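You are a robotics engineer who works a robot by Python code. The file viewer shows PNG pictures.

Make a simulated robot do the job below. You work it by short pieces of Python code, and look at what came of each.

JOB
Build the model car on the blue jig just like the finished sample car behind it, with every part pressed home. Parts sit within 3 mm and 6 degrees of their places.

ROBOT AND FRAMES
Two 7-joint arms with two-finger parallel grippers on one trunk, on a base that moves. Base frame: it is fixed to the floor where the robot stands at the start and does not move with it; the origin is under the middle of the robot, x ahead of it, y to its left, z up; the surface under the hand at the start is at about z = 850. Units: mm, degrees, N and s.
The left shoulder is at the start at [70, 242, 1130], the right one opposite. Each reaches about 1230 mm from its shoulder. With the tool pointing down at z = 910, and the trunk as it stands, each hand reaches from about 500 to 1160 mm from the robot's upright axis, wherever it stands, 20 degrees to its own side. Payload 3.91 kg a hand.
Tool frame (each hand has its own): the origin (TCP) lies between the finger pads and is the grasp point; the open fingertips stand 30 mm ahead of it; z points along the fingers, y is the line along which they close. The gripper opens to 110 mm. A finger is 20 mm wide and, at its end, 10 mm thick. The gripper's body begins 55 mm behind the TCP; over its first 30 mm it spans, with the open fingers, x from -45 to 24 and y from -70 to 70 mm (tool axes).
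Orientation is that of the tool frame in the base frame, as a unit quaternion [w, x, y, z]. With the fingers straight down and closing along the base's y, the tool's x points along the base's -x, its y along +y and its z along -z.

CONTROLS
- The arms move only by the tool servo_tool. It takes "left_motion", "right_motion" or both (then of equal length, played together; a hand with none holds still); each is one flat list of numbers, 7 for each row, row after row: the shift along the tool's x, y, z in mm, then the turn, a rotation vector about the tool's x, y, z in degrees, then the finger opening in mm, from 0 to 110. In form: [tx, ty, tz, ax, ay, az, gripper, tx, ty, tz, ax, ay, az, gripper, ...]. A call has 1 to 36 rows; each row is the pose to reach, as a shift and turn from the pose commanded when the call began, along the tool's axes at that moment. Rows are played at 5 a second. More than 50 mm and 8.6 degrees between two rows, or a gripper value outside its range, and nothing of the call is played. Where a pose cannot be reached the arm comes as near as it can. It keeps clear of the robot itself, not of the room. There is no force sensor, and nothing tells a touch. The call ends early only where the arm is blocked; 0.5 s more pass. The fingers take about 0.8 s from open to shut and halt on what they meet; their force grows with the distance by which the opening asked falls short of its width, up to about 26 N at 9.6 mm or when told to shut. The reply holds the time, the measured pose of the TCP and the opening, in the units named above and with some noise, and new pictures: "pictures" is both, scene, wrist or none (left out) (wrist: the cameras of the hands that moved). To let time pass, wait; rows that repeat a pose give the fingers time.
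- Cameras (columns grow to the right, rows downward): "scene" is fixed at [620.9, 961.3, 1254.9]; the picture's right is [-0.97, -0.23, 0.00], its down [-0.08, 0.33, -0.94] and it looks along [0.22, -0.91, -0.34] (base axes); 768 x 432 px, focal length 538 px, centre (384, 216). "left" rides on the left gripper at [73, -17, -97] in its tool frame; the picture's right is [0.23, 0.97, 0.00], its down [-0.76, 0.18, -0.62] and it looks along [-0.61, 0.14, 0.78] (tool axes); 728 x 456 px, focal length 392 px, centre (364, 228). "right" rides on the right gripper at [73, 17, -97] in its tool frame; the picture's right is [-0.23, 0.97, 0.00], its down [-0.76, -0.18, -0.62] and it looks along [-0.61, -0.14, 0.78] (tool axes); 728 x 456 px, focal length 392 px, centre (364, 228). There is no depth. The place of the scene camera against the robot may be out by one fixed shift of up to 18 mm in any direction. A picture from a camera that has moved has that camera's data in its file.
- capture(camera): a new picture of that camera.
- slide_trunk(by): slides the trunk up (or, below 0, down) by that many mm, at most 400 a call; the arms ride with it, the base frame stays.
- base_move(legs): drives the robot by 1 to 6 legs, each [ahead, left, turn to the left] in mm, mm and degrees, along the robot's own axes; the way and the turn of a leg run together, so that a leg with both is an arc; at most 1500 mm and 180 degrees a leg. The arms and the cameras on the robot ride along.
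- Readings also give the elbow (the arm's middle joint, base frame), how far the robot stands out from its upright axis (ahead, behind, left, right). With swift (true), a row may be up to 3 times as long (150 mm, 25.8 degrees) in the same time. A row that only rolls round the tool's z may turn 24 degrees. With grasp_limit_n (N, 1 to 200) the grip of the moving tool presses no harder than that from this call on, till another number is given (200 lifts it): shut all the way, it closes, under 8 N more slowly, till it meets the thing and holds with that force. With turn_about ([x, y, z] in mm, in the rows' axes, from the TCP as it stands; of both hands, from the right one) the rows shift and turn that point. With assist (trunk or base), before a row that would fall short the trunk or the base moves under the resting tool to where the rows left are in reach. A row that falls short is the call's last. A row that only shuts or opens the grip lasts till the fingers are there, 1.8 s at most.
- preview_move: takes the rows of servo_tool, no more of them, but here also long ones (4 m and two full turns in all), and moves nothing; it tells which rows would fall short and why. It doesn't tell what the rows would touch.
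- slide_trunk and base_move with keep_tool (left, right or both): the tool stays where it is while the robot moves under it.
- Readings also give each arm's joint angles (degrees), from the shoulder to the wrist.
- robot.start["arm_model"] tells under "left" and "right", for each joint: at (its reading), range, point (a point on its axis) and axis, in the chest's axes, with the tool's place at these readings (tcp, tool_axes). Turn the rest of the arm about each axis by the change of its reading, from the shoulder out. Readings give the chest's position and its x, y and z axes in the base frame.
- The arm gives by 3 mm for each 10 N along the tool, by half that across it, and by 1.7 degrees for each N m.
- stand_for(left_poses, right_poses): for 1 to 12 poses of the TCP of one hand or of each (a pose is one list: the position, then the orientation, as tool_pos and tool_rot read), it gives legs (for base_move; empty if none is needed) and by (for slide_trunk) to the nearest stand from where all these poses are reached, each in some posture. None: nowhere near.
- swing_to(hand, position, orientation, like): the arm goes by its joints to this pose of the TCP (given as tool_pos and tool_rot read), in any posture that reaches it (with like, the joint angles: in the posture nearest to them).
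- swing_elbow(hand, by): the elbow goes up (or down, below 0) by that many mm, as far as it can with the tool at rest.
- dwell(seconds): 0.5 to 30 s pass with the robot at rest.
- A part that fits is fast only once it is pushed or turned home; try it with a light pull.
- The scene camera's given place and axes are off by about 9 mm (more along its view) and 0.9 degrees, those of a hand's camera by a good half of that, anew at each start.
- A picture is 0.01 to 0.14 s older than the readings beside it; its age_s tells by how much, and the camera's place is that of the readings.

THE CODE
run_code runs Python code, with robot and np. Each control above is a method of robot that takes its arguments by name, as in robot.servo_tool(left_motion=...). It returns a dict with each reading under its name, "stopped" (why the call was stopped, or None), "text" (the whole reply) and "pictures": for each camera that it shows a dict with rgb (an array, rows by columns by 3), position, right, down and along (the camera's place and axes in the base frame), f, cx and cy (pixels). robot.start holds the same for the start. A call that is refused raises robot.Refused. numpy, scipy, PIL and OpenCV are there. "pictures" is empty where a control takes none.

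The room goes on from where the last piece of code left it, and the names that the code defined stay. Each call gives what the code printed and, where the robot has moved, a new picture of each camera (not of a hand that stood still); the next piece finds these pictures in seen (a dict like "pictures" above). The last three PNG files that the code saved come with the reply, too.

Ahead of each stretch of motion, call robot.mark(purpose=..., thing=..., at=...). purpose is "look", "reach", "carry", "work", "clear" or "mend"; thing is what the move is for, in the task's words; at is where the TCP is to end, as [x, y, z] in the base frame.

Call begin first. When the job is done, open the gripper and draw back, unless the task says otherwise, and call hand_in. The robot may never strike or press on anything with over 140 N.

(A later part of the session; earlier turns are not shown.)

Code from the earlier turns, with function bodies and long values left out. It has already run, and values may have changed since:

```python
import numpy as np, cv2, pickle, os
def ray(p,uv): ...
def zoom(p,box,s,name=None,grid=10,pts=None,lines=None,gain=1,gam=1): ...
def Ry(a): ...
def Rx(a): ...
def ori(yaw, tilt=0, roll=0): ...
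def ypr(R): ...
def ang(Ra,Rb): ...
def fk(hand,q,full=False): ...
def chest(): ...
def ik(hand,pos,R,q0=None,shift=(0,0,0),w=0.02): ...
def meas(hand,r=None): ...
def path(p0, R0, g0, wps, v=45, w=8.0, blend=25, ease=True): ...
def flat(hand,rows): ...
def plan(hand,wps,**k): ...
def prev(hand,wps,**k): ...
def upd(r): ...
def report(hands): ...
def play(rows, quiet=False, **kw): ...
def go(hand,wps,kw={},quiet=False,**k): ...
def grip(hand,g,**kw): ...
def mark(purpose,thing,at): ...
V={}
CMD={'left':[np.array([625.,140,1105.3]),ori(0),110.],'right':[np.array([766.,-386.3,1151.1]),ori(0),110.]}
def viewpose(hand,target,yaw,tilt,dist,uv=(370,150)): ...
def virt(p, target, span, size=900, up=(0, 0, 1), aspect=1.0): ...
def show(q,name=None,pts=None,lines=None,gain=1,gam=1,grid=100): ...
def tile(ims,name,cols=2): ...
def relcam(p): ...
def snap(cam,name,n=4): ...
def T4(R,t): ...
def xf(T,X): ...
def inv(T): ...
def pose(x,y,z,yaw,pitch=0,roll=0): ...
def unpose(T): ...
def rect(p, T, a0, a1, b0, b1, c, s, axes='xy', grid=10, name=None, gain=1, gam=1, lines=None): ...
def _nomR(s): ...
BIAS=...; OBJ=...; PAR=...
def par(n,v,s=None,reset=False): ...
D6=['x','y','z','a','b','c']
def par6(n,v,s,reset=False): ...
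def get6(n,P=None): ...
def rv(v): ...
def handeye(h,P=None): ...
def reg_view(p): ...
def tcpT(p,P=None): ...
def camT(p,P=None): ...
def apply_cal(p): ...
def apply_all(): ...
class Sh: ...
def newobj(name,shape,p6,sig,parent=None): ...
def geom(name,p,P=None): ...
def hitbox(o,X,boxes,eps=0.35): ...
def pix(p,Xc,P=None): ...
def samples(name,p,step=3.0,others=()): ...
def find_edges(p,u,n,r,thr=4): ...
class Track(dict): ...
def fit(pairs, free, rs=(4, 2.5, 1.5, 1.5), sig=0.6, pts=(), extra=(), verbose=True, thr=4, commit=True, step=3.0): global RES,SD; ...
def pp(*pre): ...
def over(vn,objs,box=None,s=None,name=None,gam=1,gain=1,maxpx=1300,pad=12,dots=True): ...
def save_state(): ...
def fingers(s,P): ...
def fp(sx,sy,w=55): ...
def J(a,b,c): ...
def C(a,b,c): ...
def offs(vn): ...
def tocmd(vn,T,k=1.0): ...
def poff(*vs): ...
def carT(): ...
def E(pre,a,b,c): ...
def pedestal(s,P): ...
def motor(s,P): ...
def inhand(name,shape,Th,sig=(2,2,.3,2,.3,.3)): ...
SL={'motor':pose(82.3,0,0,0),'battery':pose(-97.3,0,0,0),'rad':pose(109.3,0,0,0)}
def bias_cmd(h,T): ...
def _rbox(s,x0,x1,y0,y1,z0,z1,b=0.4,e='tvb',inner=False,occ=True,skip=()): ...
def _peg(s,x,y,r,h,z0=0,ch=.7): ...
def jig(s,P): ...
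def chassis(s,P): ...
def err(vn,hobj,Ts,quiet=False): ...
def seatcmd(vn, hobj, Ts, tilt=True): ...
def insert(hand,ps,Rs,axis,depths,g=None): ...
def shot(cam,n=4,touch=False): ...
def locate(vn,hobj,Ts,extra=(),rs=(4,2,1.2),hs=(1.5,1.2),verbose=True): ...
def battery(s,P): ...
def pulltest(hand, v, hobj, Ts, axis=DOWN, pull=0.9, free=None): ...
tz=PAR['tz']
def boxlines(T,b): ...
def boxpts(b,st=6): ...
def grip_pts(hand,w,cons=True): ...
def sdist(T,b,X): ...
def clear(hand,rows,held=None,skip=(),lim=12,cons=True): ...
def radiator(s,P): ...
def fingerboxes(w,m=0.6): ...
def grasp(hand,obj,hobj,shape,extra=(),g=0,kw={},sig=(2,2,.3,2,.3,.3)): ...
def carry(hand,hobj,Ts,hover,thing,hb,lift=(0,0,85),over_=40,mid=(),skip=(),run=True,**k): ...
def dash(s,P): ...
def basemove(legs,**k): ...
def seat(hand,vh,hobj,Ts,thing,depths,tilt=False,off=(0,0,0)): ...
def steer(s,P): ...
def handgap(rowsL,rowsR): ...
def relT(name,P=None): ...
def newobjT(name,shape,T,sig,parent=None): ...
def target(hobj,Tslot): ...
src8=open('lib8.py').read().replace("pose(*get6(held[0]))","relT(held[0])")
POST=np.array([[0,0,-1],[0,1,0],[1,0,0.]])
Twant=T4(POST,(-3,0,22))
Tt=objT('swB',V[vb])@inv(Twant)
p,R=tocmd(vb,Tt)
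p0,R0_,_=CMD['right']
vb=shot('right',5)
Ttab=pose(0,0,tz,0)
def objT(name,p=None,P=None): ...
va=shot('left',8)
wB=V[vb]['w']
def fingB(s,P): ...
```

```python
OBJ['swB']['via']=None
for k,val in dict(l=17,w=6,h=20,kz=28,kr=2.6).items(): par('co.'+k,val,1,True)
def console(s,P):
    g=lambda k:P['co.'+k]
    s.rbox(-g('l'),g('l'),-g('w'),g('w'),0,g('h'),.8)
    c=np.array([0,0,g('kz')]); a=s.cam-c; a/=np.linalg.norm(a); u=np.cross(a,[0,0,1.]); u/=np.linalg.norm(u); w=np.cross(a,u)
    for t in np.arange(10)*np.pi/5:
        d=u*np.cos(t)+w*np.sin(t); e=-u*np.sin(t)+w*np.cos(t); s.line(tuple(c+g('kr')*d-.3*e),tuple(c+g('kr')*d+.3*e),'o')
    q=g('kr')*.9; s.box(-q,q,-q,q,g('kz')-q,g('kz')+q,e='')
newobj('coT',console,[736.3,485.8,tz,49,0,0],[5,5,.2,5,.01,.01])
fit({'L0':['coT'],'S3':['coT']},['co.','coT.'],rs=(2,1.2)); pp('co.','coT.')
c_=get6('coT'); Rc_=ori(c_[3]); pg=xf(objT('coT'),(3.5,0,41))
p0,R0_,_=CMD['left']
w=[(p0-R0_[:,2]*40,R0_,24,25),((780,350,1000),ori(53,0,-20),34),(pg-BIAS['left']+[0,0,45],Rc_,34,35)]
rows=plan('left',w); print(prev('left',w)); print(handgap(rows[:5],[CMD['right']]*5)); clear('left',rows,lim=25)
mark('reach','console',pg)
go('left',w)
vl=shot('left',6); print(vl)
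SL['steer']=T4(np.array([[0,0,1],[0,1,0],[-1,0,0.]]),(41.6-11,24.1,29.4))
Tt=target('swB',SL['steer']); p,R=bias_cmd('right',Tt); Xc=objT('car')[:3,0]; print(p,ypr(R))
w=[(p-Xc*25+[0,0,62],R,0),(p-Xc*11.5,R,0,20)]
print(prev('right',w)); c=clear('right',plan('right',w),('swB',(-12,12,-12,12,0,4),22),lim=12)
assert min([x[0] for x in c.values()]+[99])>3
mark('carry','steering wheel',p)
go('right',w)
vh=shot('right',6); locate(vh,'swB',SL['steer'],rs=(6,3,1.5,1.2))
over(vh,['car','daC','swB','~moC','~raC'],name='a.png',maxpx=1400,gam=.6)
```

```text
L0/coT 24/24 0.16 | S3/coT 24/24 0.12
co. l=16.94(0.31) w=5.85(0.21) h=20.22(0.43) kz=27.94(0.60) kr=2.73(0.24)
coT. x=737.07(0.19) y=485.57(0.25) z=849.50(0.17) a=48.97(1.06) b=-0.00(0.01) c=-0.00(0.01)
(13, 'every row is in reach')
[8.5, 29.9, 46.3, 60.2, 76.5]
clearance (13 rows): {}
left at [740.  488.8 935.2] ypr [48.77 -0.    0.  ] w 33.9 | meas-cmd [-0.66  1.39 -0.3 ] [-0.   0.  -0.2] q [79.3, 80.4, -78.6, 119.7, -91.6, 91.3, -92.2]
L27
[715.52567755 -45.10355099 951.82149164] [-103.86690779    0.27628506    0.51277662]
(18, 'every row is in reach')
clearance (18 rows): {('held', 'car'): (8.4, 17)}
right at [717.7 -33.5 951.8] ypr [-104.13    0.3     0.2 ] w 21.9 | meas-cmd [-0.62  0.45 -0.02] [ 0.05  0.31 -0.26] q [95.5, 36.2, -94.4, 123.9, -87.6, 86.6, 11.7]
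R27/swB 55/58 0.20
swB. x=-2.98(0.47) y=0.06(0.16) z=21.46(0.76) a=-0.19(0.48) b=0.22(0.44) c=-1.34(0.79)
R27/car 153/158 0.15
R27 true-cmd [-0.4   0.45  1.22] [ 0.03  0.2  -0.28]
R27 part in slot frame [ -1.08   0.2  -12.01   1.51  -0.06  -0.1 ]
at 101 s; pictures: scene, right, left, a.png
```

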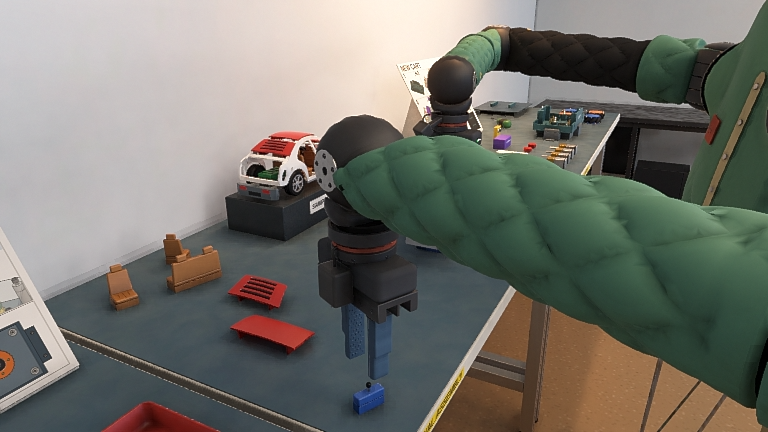

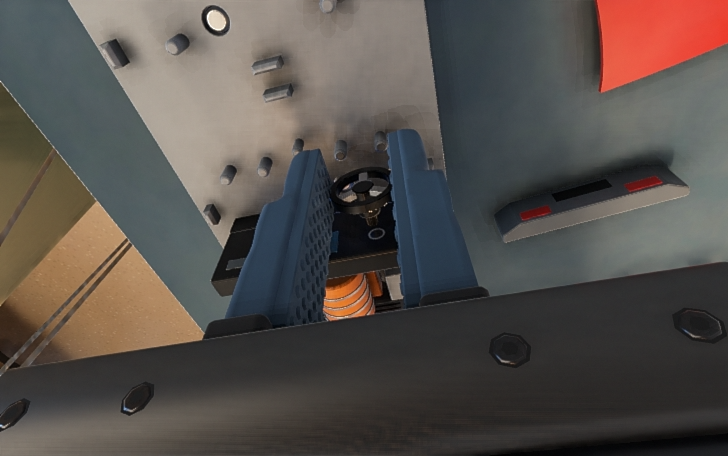

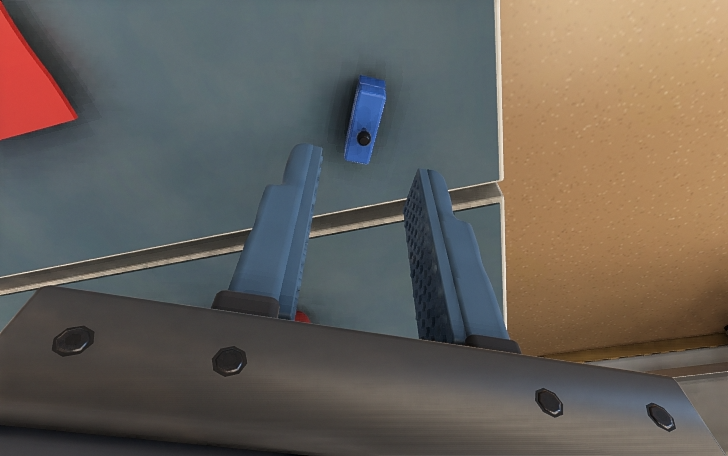

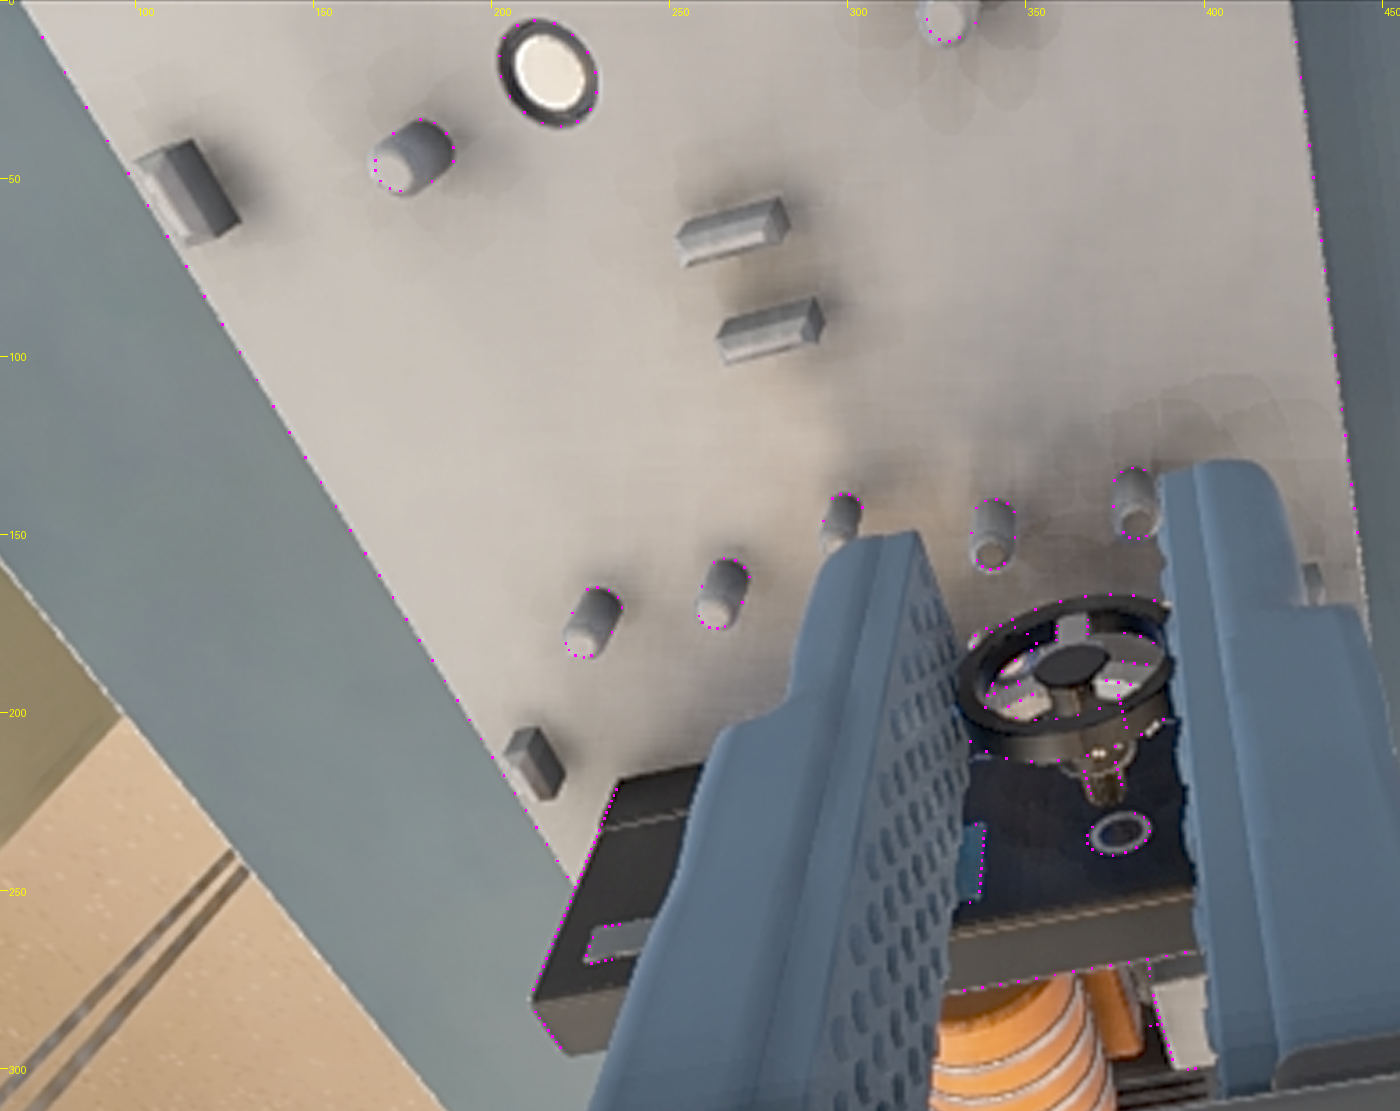

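```python
par6('swB',[-3.35,.14,21.92,.19,.26,.37],[.12,.12,.12,.4,.4,.5],reset=True)
par('da.l',41.4,.3,True)
fit({'R27':['car','daC','swB','~moC','~raC'],'R21':['car','daC','~moC','~raC'],'R22':['car','daC','~moC','~raC'],'L19':['daT'],'R17':['daT','ped'],'R18':['daT','ped']},['da.','daC.','daT.','swB.','v_R27.','v_R21.','v_R22.','v_R17.','v_R18.','v_L19.'],rs=(2,1.2,1.2))
pp('da.','daC.','swB.')
hole=xf(relT('daC'),(-PAR['da.w'],PAR['da.hy'],PAR['da.hz'])); print('hole',hole)
t,d=ray(V['R27'],(376.5,234)); Ti=inv(objT('car')); t=xf(Ti,t); d=Ti[:3,:3]@d; print('ring by ray',t+d*(hole[0]-t[0])/d[0])
SL['steer'][:3,3]=hole-[11,0,0]
err('R27','swB',SL['steer'])
```

```text
R27/car 156/160 0.16 | R27/daC 73/75 0.25 | R27/swB 56/60 0.29 | R21/car 200/205 0.16 | R21/daC 223/225 0.16 | R22/car 199/205 0.17 | R22/daC 221/224 0.13 | L19/daT 125/125 0.24 | R17/daT 191/191 0.16 | R17/ped 85/88 0.20 | R18/daT 234/234 0.12 | R18/ped 60/60 0.14
da. w=4.69(0.03) l=41.19(0.05) h=39.49(0.12) hy=23.83(0.06) hz=29.34(0.10) hr=2.60(1.50) z1=9.50(1.50) rr=3.29(0.03) s0=-9.15(0.06) s1=8.94(0.06) s2=23.30(0.09) s3=36.03(0.11) t0=-36.04(0.10) t1=-16.03(0.10) t2=29.23(0.10) t3=34.84(0.10)
daC. x=45.99(0.09) y=0.35(0.05) z=0.48(0.16) a=-0.47(0.08) b=0.05(0.11) c=-0.40(0.13)
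swB. x=-3.29(0.07) y=0.10(0.06) z=21.95(0.10) a=0.26(0.31) b=0.29(0.28) c=0.09(0.43)
hole [41.51960152 24.42440804 29.65535616]
ring by ray [41.51960152 24.30643495 29.76503388]
R27 part in slot frame [ -0.46  -0.1  -11.64   0.13   0.     0.4 ]
at 101 s; pictures: none, as the robot has not moved
```

```python
ps,Rs=seatcmd('R27','swB',SL['steer'],tilt=False)
mark('work','steering wheel',ps)
insert('right',ps,Rs,Xc,[9,7,5,3,1,-1.4,-1.4])
v=shot('right',6,touch=True)
def chk_steer(v):
    fit({v:['car','~daC','~swB','~moC','~raC']},['v_'+v+'.'],rs=(4,2,1.2))
    par6('swB',get6('swB'),[.4,.2,.3,.6,2,2],reset=True)
    fit({v:['swB','daC','~car']},['swB.','daC.'],rs=(2,1.2,1.2)); pp('swB.','daC.'); poff(v); err(v,'swB',SL['steer'])
    over(v,['daC','swB'],box=(290,140,440,290),name='a.png',maxpx=1200,gam=.5)
par6('daC',get6('daC'),[.3,.2,.3,.3,1.5,.3],reset=True)
chk_steer(v)
```

```text
right at [713.1 -47.3 952.8] ypr [-104.13    0.14    0.18] w 21.6 | meas-cmd [-2.2  -0.67  1.43] [ 0.18  0.16 -0.26] q [95.4, 37.8, -94.3, 125.0, -87.7, 86.7, 11.2]
R28/car 74/146 0.27
R28/swB 46/50 0.29 | R28/daC 36/92 0.31
swB. x=-3.42(0.17) y=0.05(0.09) z=21.83(0.27) a=0.73(0.48) b=-1.69(0.41) c=-4.60(0.77)
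daC. x=45.92(0.18) y=0.34(0.16) z=0.43(0.23) a=-0.48(0.19) b=-1.10(0.36) c=-0.43(0.24)
R28 true-cmd [-1.21 -0.6   4.4 ] [ 0.29  0.07 -0.45]
R28 part in slot frame [-3.16 -0.54  2.66  4.67 -1.76  0.85]
at 103 s; pictures: scene, right, a.png
```

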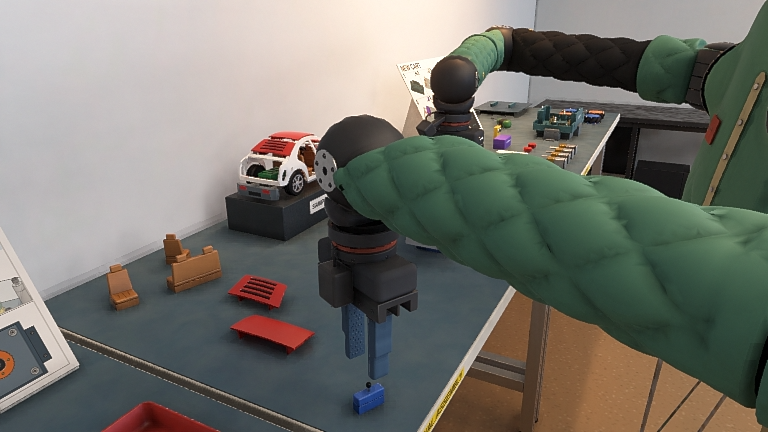

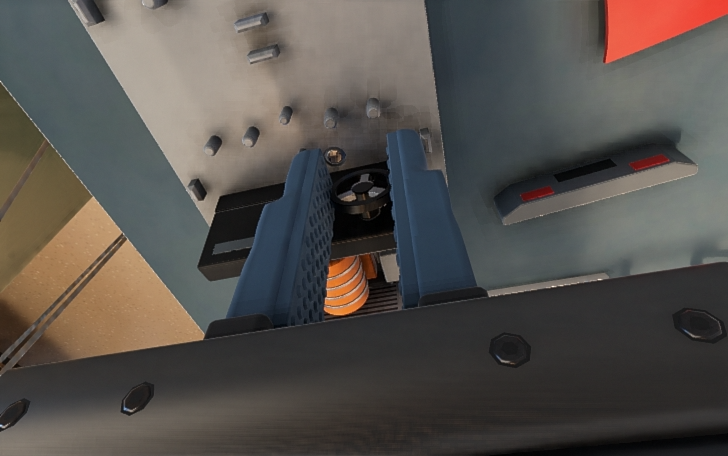

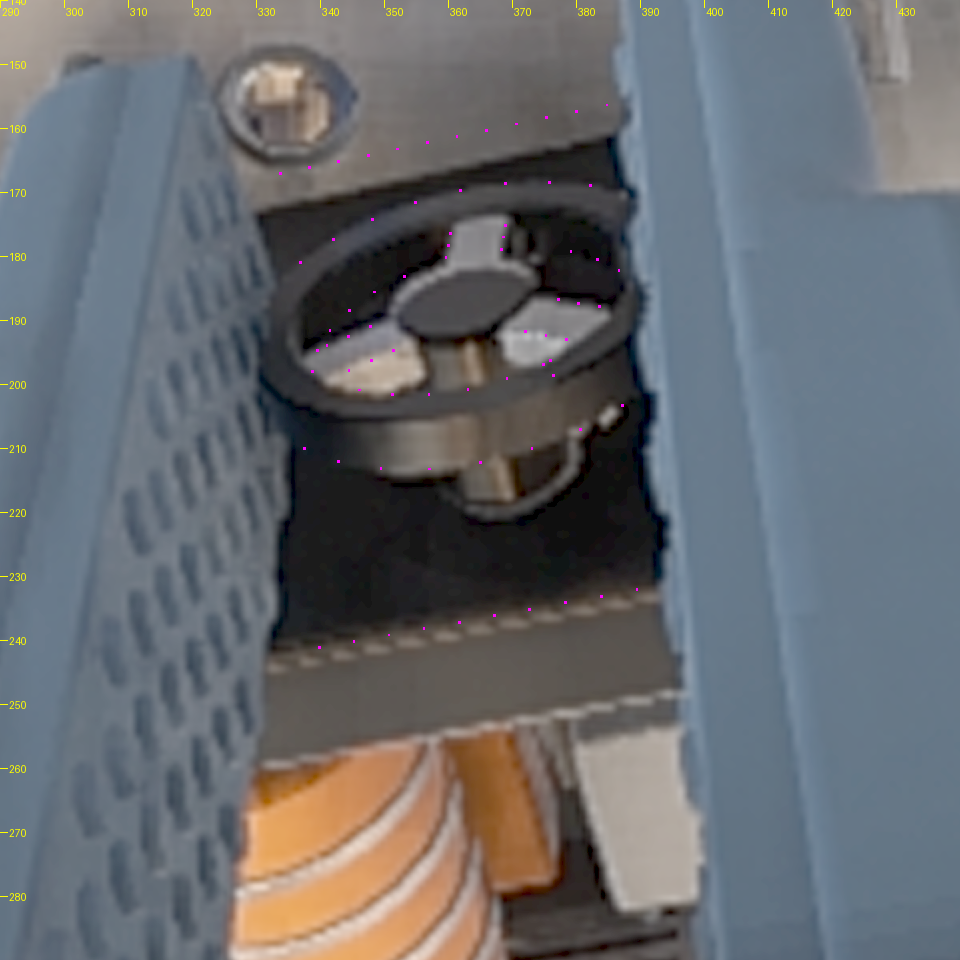

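```python
p=V['R28']; print(p['mean'][0]-p['cmd'][0], p['tcp'][0]-p['cmd'][0], V['R27']['mean'][0]-V['R27']['cmd'][0])
par6('v_R28',[0]*6,[2,2,2,.3,.3,.3],reset=True); apply_cal(p)
Tc=objT('car')
CPts=[('R28','car',C(*a),b,1) for a,b in[(('ox','oy',0),(335,156.2)),(('sx','sy1','ph'),(374,111)),(('sx','-sy1','ph'),(209.5,149.5)),(('sx','-sy0','ph'),(249,140)),(('sx','sy0','ph'),(331,122))]]
fit({},['v_R28.'],rs=(1,),pts=CPts); poff('R28')
fit({'R28':['car','~daC','~swB','~moC','~raC']},['v_R28.'],rs=(2,1.2)); poff('R28')
par6('daC',[46,.35,.48,-.47,.05,-.4],[1,.5,1,1,3,1],reset=True)
over('R28',['car','daC','~swB','~moC','~raC'],box=(150,0,480,320),name='a.png',maxpx=1400,gam=.55)
```

```text
[-2.81835686 -1.31974008  2.22414094] [-2.20343254 -0.66823905  1.4327772 ] [-1.12695644 -0.99335177  0.09963334]

pts [[0.5, -0.7], [0.1, 0.6], [-0.0, -0.1], [-0.3, 0.4], [-0.1, -0.5]]
R28 true-cmd [-1.21 -0.7   1.78] [ 0.24  0.07 -0.29]
R28/car 135/140 0.16
R28 true-cmd [-0.72 -0.26  1.32] [ 0.11  0.19 -0.37]
at 103 s; pictures: a.png
```

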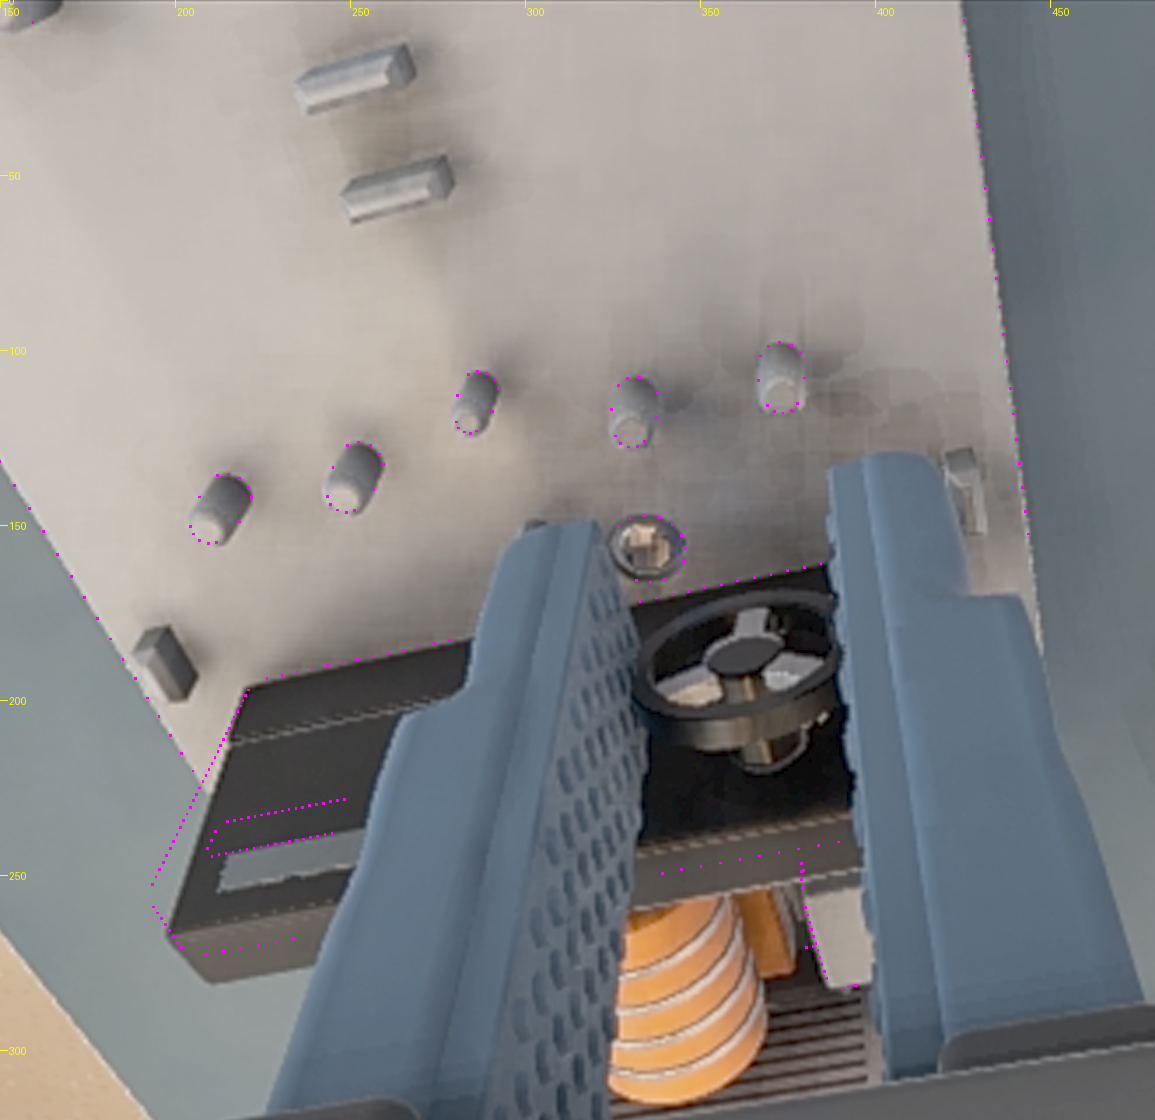

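```python
par6('daC',[46.2,.35,.8,-.47,6,-.4],[1,.5,1,1,4,1],reset=True)
fit({'R28':['daC','~swB','~car']},['daC.'],rs=(5,3,1.5,1.2)); pp('daC.')
par6('swB',[-3.35,.1,21.95,.2,.3,0],[.4,.2,.3,.6,5,5],reset=True)
fit({'R28':['swB','~daC']},['swB.'],rs=(2,1.2,1.2)); pp('swB.')
Tw=inv(objT('daC'))@objT('swB',V['R28']); print(np.round(Tw,3)); print('shoulder in dash frame',xf(Tw,(0,0,11)))
print('wheel in car',np.round(inv(objT('car'))@objT('swB',V['R28']),3))
over('R28',['daC','swB'],box=(180,130,420,300),name='a.png',maxpx=1500,gam=.5)
s=shot('scene',4)
```

```text
R28/daC 89/89 0.14
daC. x=45.93(0.20) y=-0.24(0.26) z=0.47(0.35) a=-0.38(0.26) b=7.36(0.23) c=-0.77(0.31)
R28/swB 46/52 0.19
swB. x=-3.39(0.17) y=-0.04(0.09) z=21.86(0.27) a=0.30(0.47) b=-2.09(0.40) c=-5.74(0.77)
[[ 1.6700e-01 -1.5000e-02  9.8600e-01 -1.6958e+01]
 [ 1.1400e-01  9.9400e-01 -4.0000e-03  2.3935e+01]
 [-9.7900e-01  1.1300e-01  1.6800e-01  2.7616e+01]
 [ 0.0000e+00  0.0000e+00  0.0000e+00  1.0000e+00]]
shoulder in dash frame [-6.11340435 23.89362086 29.458901  ]
wheel in car [[ 4.1000e-02  4.0000e-03  9.9900e-01  3.2767e+01]
 [ 1.0000e-01  9.9500e-01 -8.0000e-03  2.4156e+01]
 [-9.9400e-01  1.0000e-01  4.0000e-02  2.9714e+01]
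 [ 0.0000e+00  0.0000e+00  0.0000e+00  1.0000e+00]]
at 103 s; pictures: a.png
```

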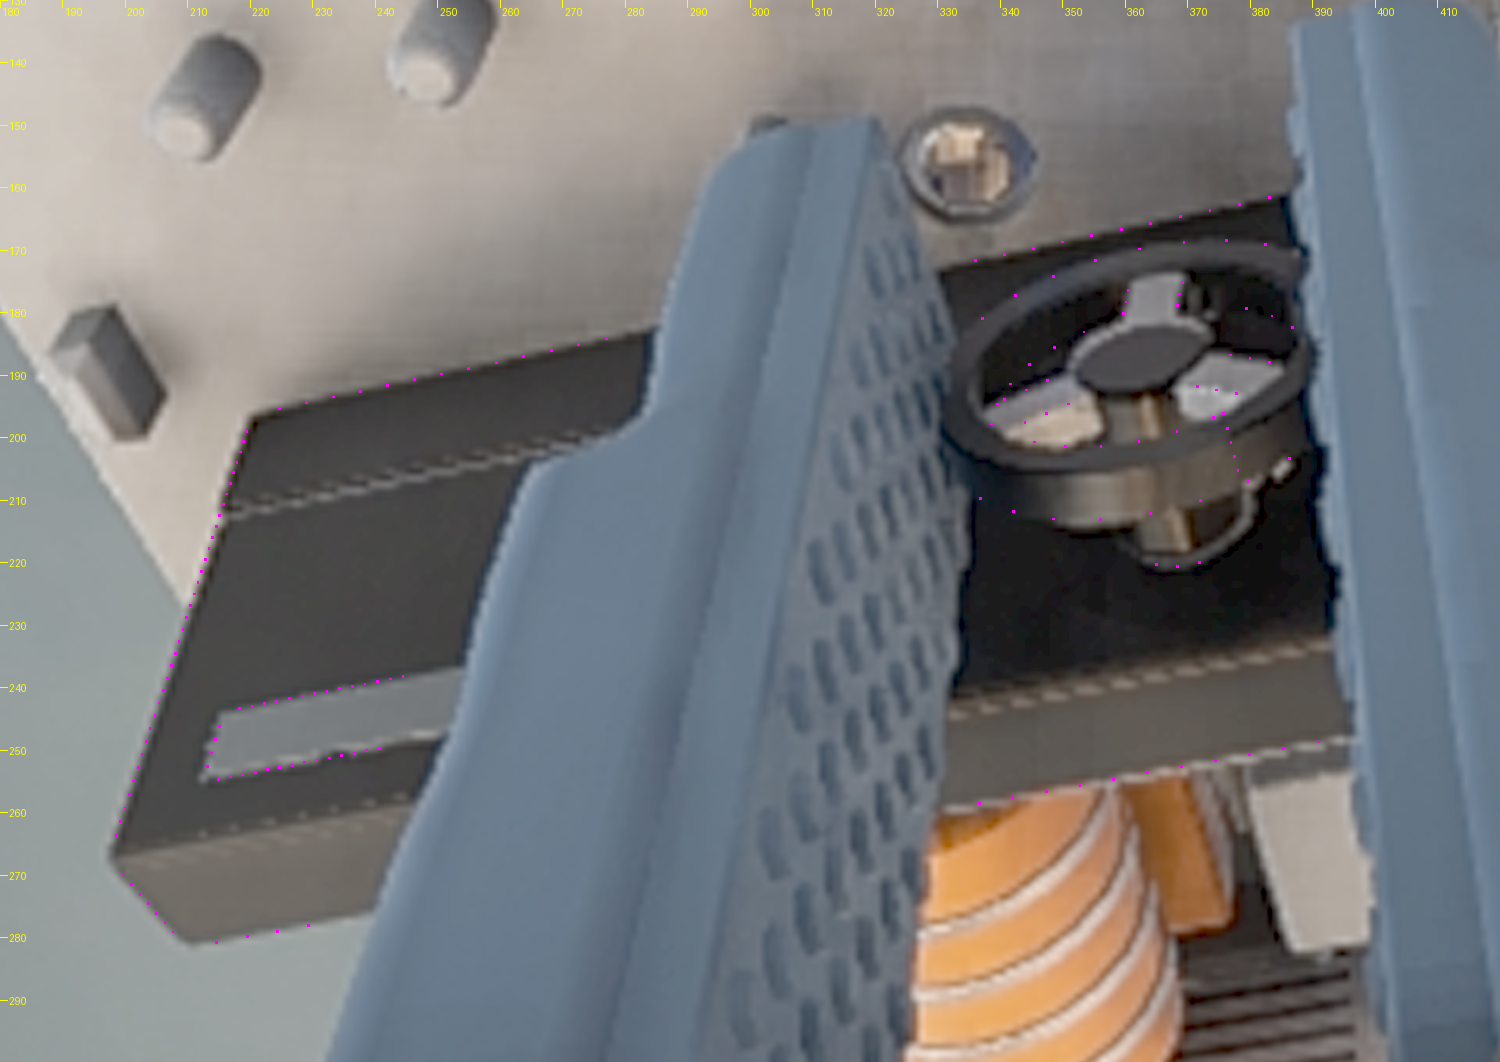

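```python
ps,Rs=seatcmd('R28','swB',SL['steer'],tilt=True)
p0,R0_,_=CMD['right']; pt=ps-Xc*1.5; print(pt-p0,ypr(Rs))
mark('mend','steering wheel',pt)
play({'right':path(p0,R0_,0,[(pt,Rs,0)],v=1.5,w=2.5,ease=False)})
v=shot('right',6,touch=True)
par6('v_'+v,[0]*6,[2,2,2,.3,.3,.3],reset=True); V[v]['T0'][:3,3]=CMD['right'][0]+offs('R28')[0]; apply_cal(V[v])
fit({v:['car','~daC','~swB','~moC','~raC']},['v_'+v+'.'],rs=(4,2,1.2)); poff(v)
par6('daC',[46.2,.2,.5,-.47,2,-.4],[1,.5,1,1,4,1],reset=True)
fit({v:['daC','~swB','~car']},['daC.'],rs=(6,3,1.5,1.2)); pp('daC.')
par6('swB',get6('swB'),[.4,.2,.3,.6,5,5],reset=True)
fit({v:['swB','~daC']},['swB.'],rs=(2,1.2,1.2)); pp('swB.')
Tw=inv(objT('daC'))@objT('swB',V[v]); print('shoulder in dash frame',xf(Tw,(0,0,11))); err(v,'swB',SL['steer'])
over(v,['daC','swB'],box=(170,120,420,300),name='a.png',maxpx=1500,gam=.5)
```

```text
[ 3.0714346   2.19092132 -0.04468615] [-103.58916923   -2.0320161    -5.38048927]
right at [718.3 -43.6 953.1] ypr [-103.93   -2.07   -5.81] w 21.6 | meas-cmd [-0.07  0.84  1.78] [ 0.14  0.4  -0.33] q [93.6, 38.5, -92.6, 122.7, -82.7, 85.2, 7.6]
R29/car 143/149 0.15
R29 true-cmd [-0.01  0.44  0.94] [ 0.1   0.49 -0.32]
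R29/daC 59/92 0.29
daC. x=44.75(0.31) y=-0.08(0.41) z=0.98(0.54) a=0.72(0.45) b=4.07(0.31) c=-0.53(0.66)
R29/swB 50/52 0.26
swB. x=-3.41(0.17) y=-0.08(0.09) z=21.81(0.27) a=0.13(0.45) b=-2.43(0.39) c=-5.77(0.84)
shoulder in dash frame [-7.22182706 24.74283627 28.22917368]
R29 part in slot frame [ 0.31  0.38 -2.3  -0.25 -0.41 -0.24]
at 104 s; pictures: scene, right, a.png
```

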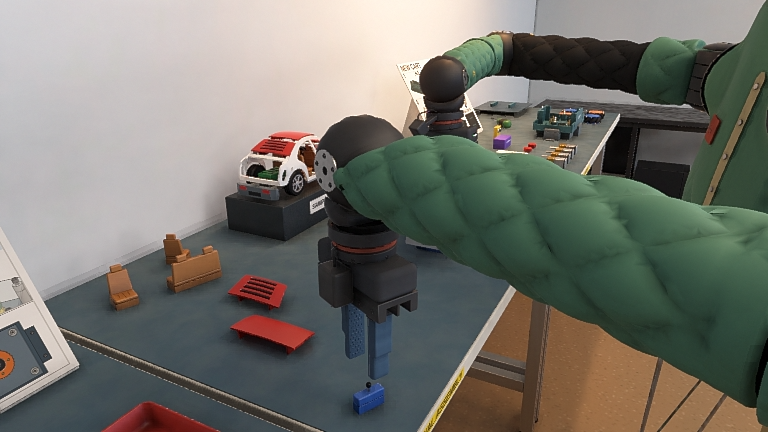

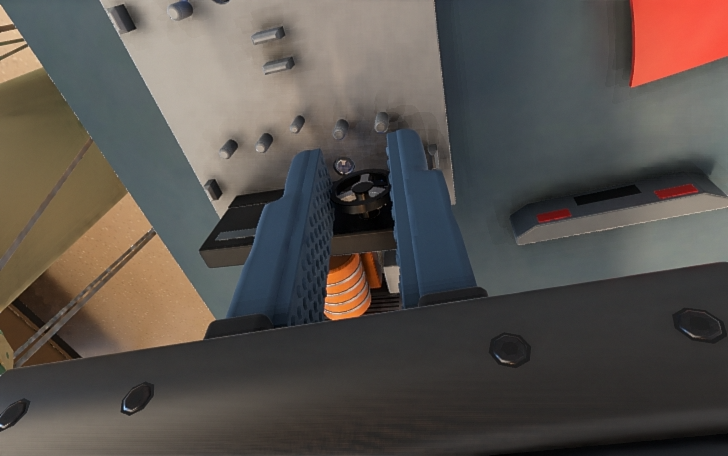

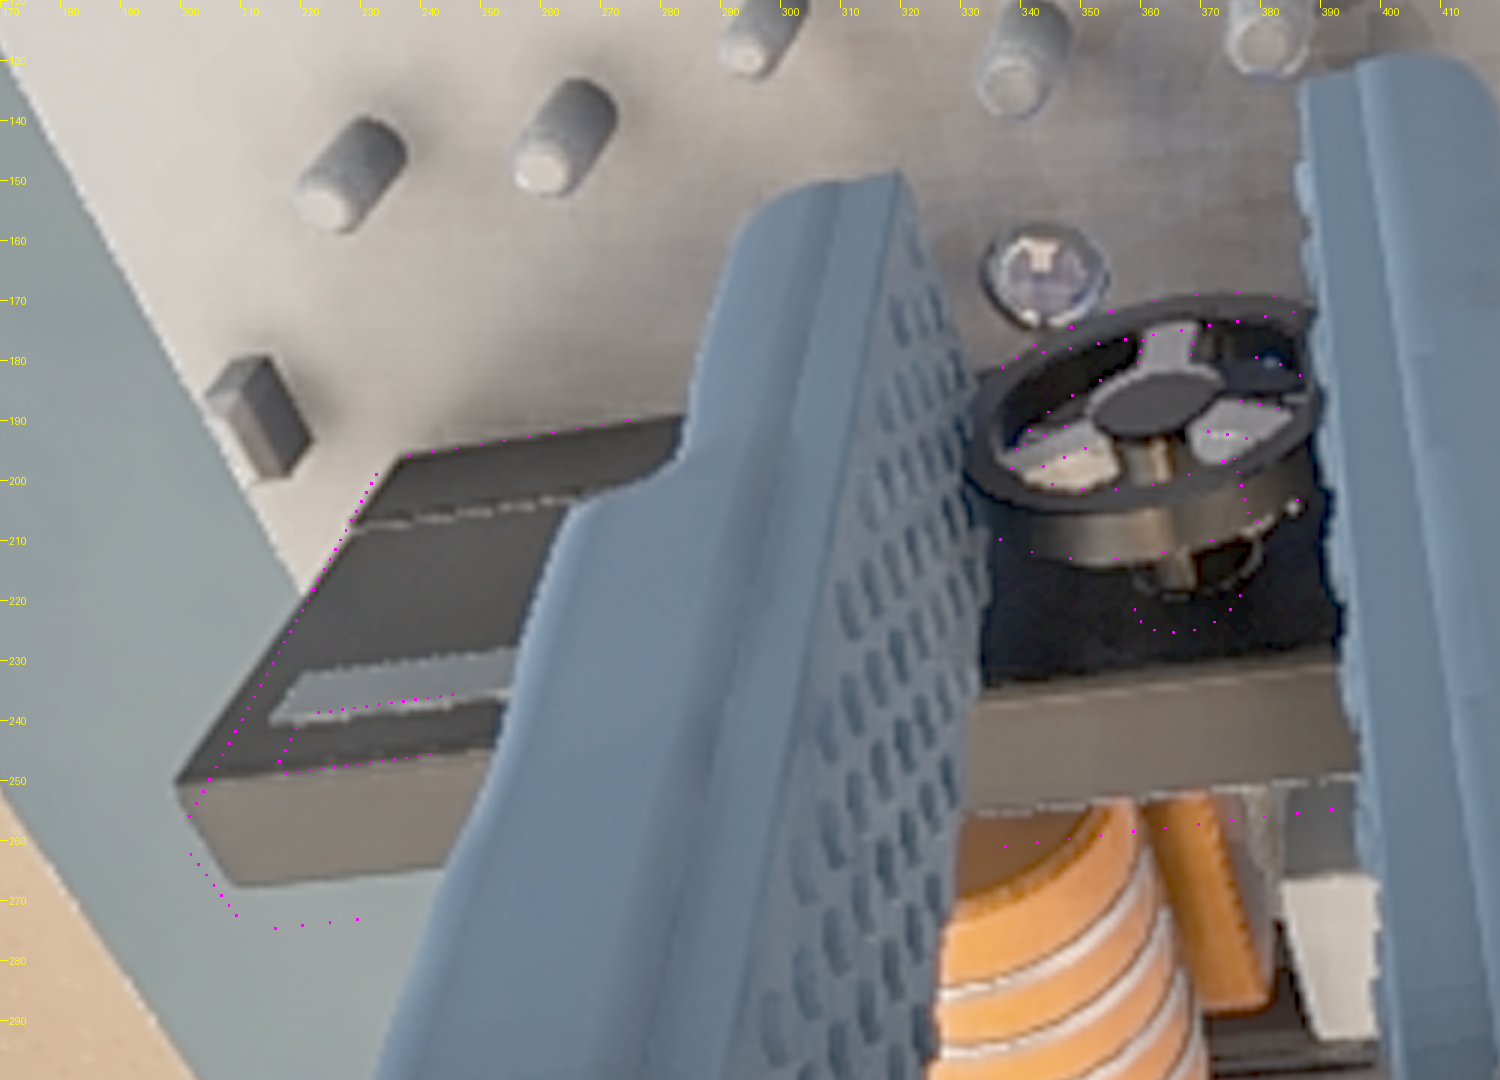

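```python
def fitdash(v,occ=('~swB',)):
    best=None
    for b in(-4,-2,0,2):
        par6('daC',[46.2,.2,.4,-.4,b,-.2],[.7,.5,.6,.7,4,.7],reset=True)
        fit({v:['daC','~car']+list(occ)},['daC.'],rs=(3,1.5,1.2),verbose=False); sc=len(RES[0])-np.minimum(np.abs(RES[0]),1).sum()
        if best is None or sc>best[0]: best=(sc,get6('daC'))
    for k,x in zip(D6,best[1]): PAR['daC.'+k]=x
    print('dash',np.round(best[1],2),best[0])
fitdash(v)
Tw=inv(objT('daC'))@objT('swB',V[v]); print('shoulder in dash frame',xf(Tw,(0,0,11)))
over(v,['daC','swB'],box=(170,120,420,300),name='a.png',maxpx=1300,gam=.5)
```

```text
dash [45.94  0.52  0.15 -0.05 -1.66 -0.47] 40.41102655422958
shoulder in dash frame [-5.88770091 24.08304261 29.65109999]
at 104 s; pictures: a.png
```

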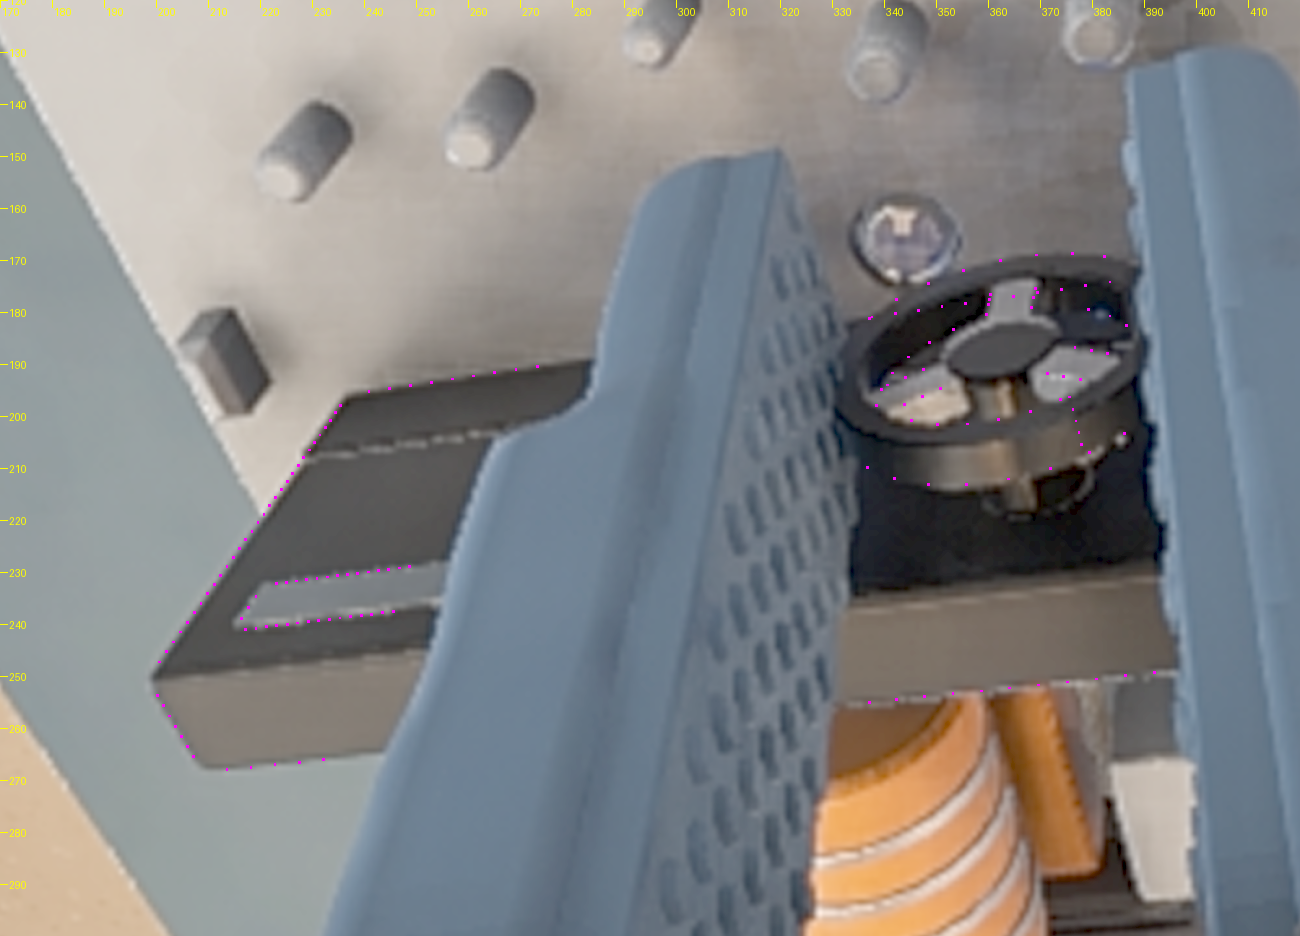

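```python
Tcar=objT('car'); free=offs('R27')[0]
p0,R0_,_=CMD['right']; Rp=Tcar[:3,:3]@ori(90); pp_=xf(Tcar,(40.3,24.8,49))-free
w=[(p0+[0,0,36],R0_,33,20),(pp_+[0,0,38],Rp,31),(pp_,Rp,30,14)]
print(prev('right',w,blend=10))
mark('clear','steering wheel',p0)
grip('right',32,quiet=True)
mark('work','steering wheel',pp_)
go('right',w,blend=10)
v=shot('right',5)
fit({v:['car','~daC','~moC','~raC','~btC']},['v_'+v+'.'],rs=(5,2,1.2)); poff(v); fitdash(v,())
newobjT('swC',steer,T4(SL['steer'][:3,:3],(-4.7-12,23.9,29.5)),[1.5,.5,.5,3,3,5],'daC')
fit({v:['swC','~daC']},['swC.'],rs=(4,2,1.2)); pp('swC.')
over(v,['daC','swC','~car'],name='a.png',maxpx=1100,gam=.5)
```

```text
(17, 'every row is in reach')
right at [713.3 -57.2 950. ] ypr [-14.36  -0.2   -0.26] w 30.6 | meas-cmd [0.36 0.98 1.21] [-0.15  0.39 -0.31] q [91.5, 39.2, -90.8, 125.5, -89.1, 89.5, -79.3]
R30/car 267/276 0.14
R30 true-cmd [-1.39  0.05  1.09] [-0.2   0.35 -0.31]
dash [46.94  0.44  0.13  0.51  0.43  0.32] 98.5223022991774
R30/swC 27/61 0.41
swC. x=-16.50(0.08) y=24.21(0.27) z=29.69(0.45) a=1.17(0.89) b=5.18(0.49) c=-4.04(3.38)
at 108 s; pictures: scene, right, a.png
```

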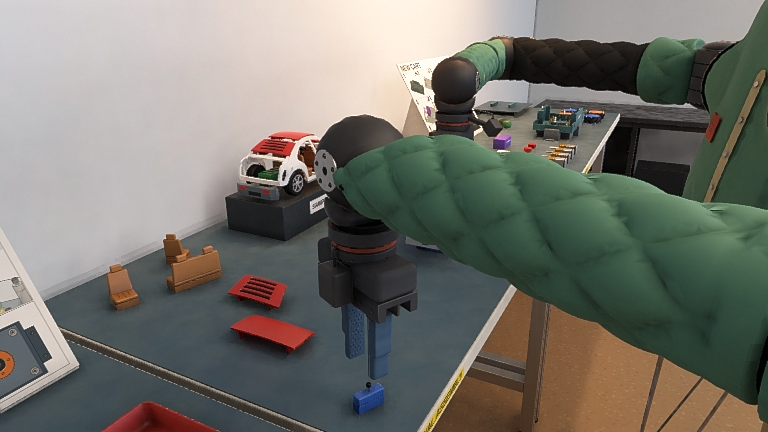

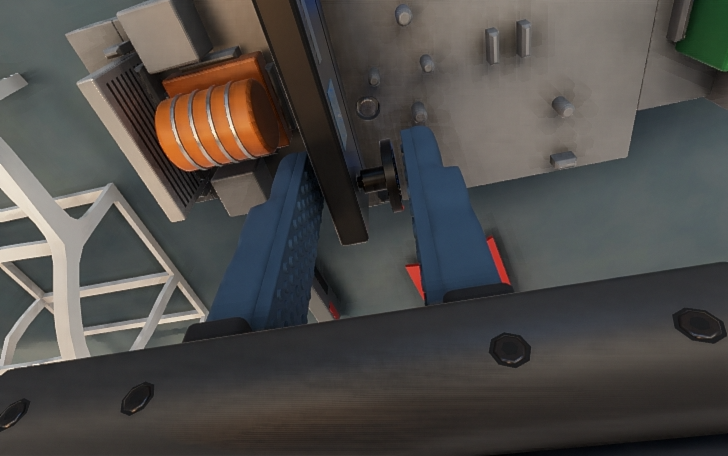

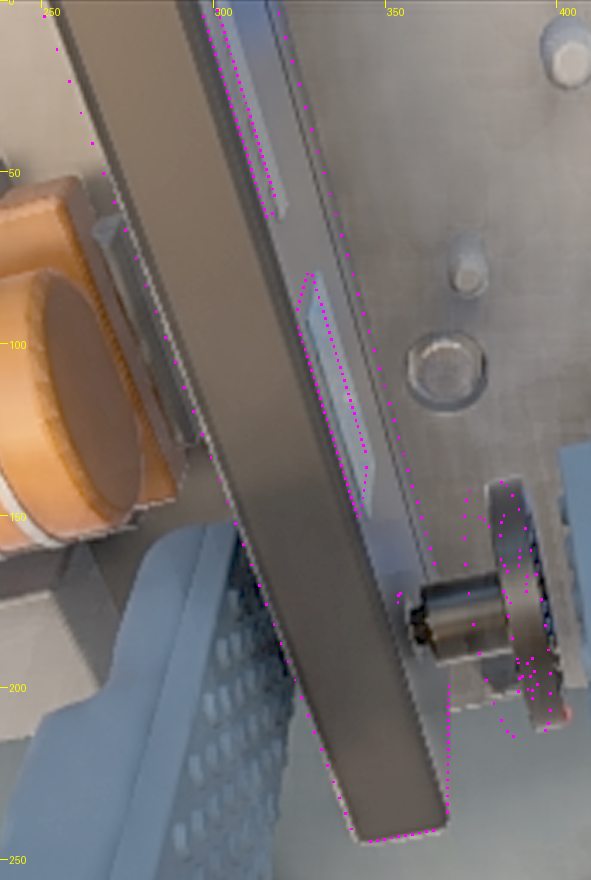

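```python
print(np.round(xf(inv(Tcar),tcpT(V[v])[:3,3]),2))
p0,R0_,_=CMD['right']
mark('work','steering wheel',p0)
grip('right',0)
mark('work','dashboard',p0+[0,0,-3.5])
play({'right':[(p0+[0,0,-2],R0_,0),(p0+[0,0,-3.8],R0_,0),(p0+[0,0,-3.8],R0_,0),(p0+[0,0,-.5],R0_,0)]})
mark('clear','steering wheel',p0)
grip('right',30)
v=shot('right',6)
fit({v:['car','~daC','~moC','~raC','~btC']},['v_'+v+'.'],rs=(5,2,1.2)); poff(v); fitdash(v,())
tile([zoom(V['R30'],(335,130,415,220),9,gam=.55),zoom(V[v],(335,130,415,220),9,gam=.55)],'a.png')
```

```text
[40.94 23.98 48.75]
right at [712.9 -56.5 950.2] ypr [-14.36   0.13  -0.1 ] w 21.4 | meas-cmd [-0.04  1.68  1.41] [-0.08  0.03 -0.31] q [91.6, 39.3, -90.8, 125.7, -89.4, 89.5, -79.2]
right at [712.5 -56.3 950.3] ypr [-1.436e+01  1.000e-02 -1.100e-01] w 21.4 | meas-cmd [-0.44  1.88  2.01] [-0.07  0.15 -0.31] q [91.5, 39.3, -90.7, 125.6, -89.3, 89.5, -79.3]
right at [711.7 -55.8 950.1] ypr [-14.25  -0.1   -0.13] w 30.3 | meas-cmd [-1.24  2.38  1.81] [-0.05  0.26 -0.19] q [91.4, 39.1, -90.7, 125.6, -89.4, 89.4, -79.2]
R31/car 244/255 0.15
R31 true-cmd [-1.01  0.82  0.71] [-0.06  0.13 -0.29]
dash [ 4.583e+01 -6.400e-01  7.600e-01 -6.300e-01  2.000e-02 -8.900e-01] 93.01526131407289
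at 115 s; pictures: scene, a.png
```

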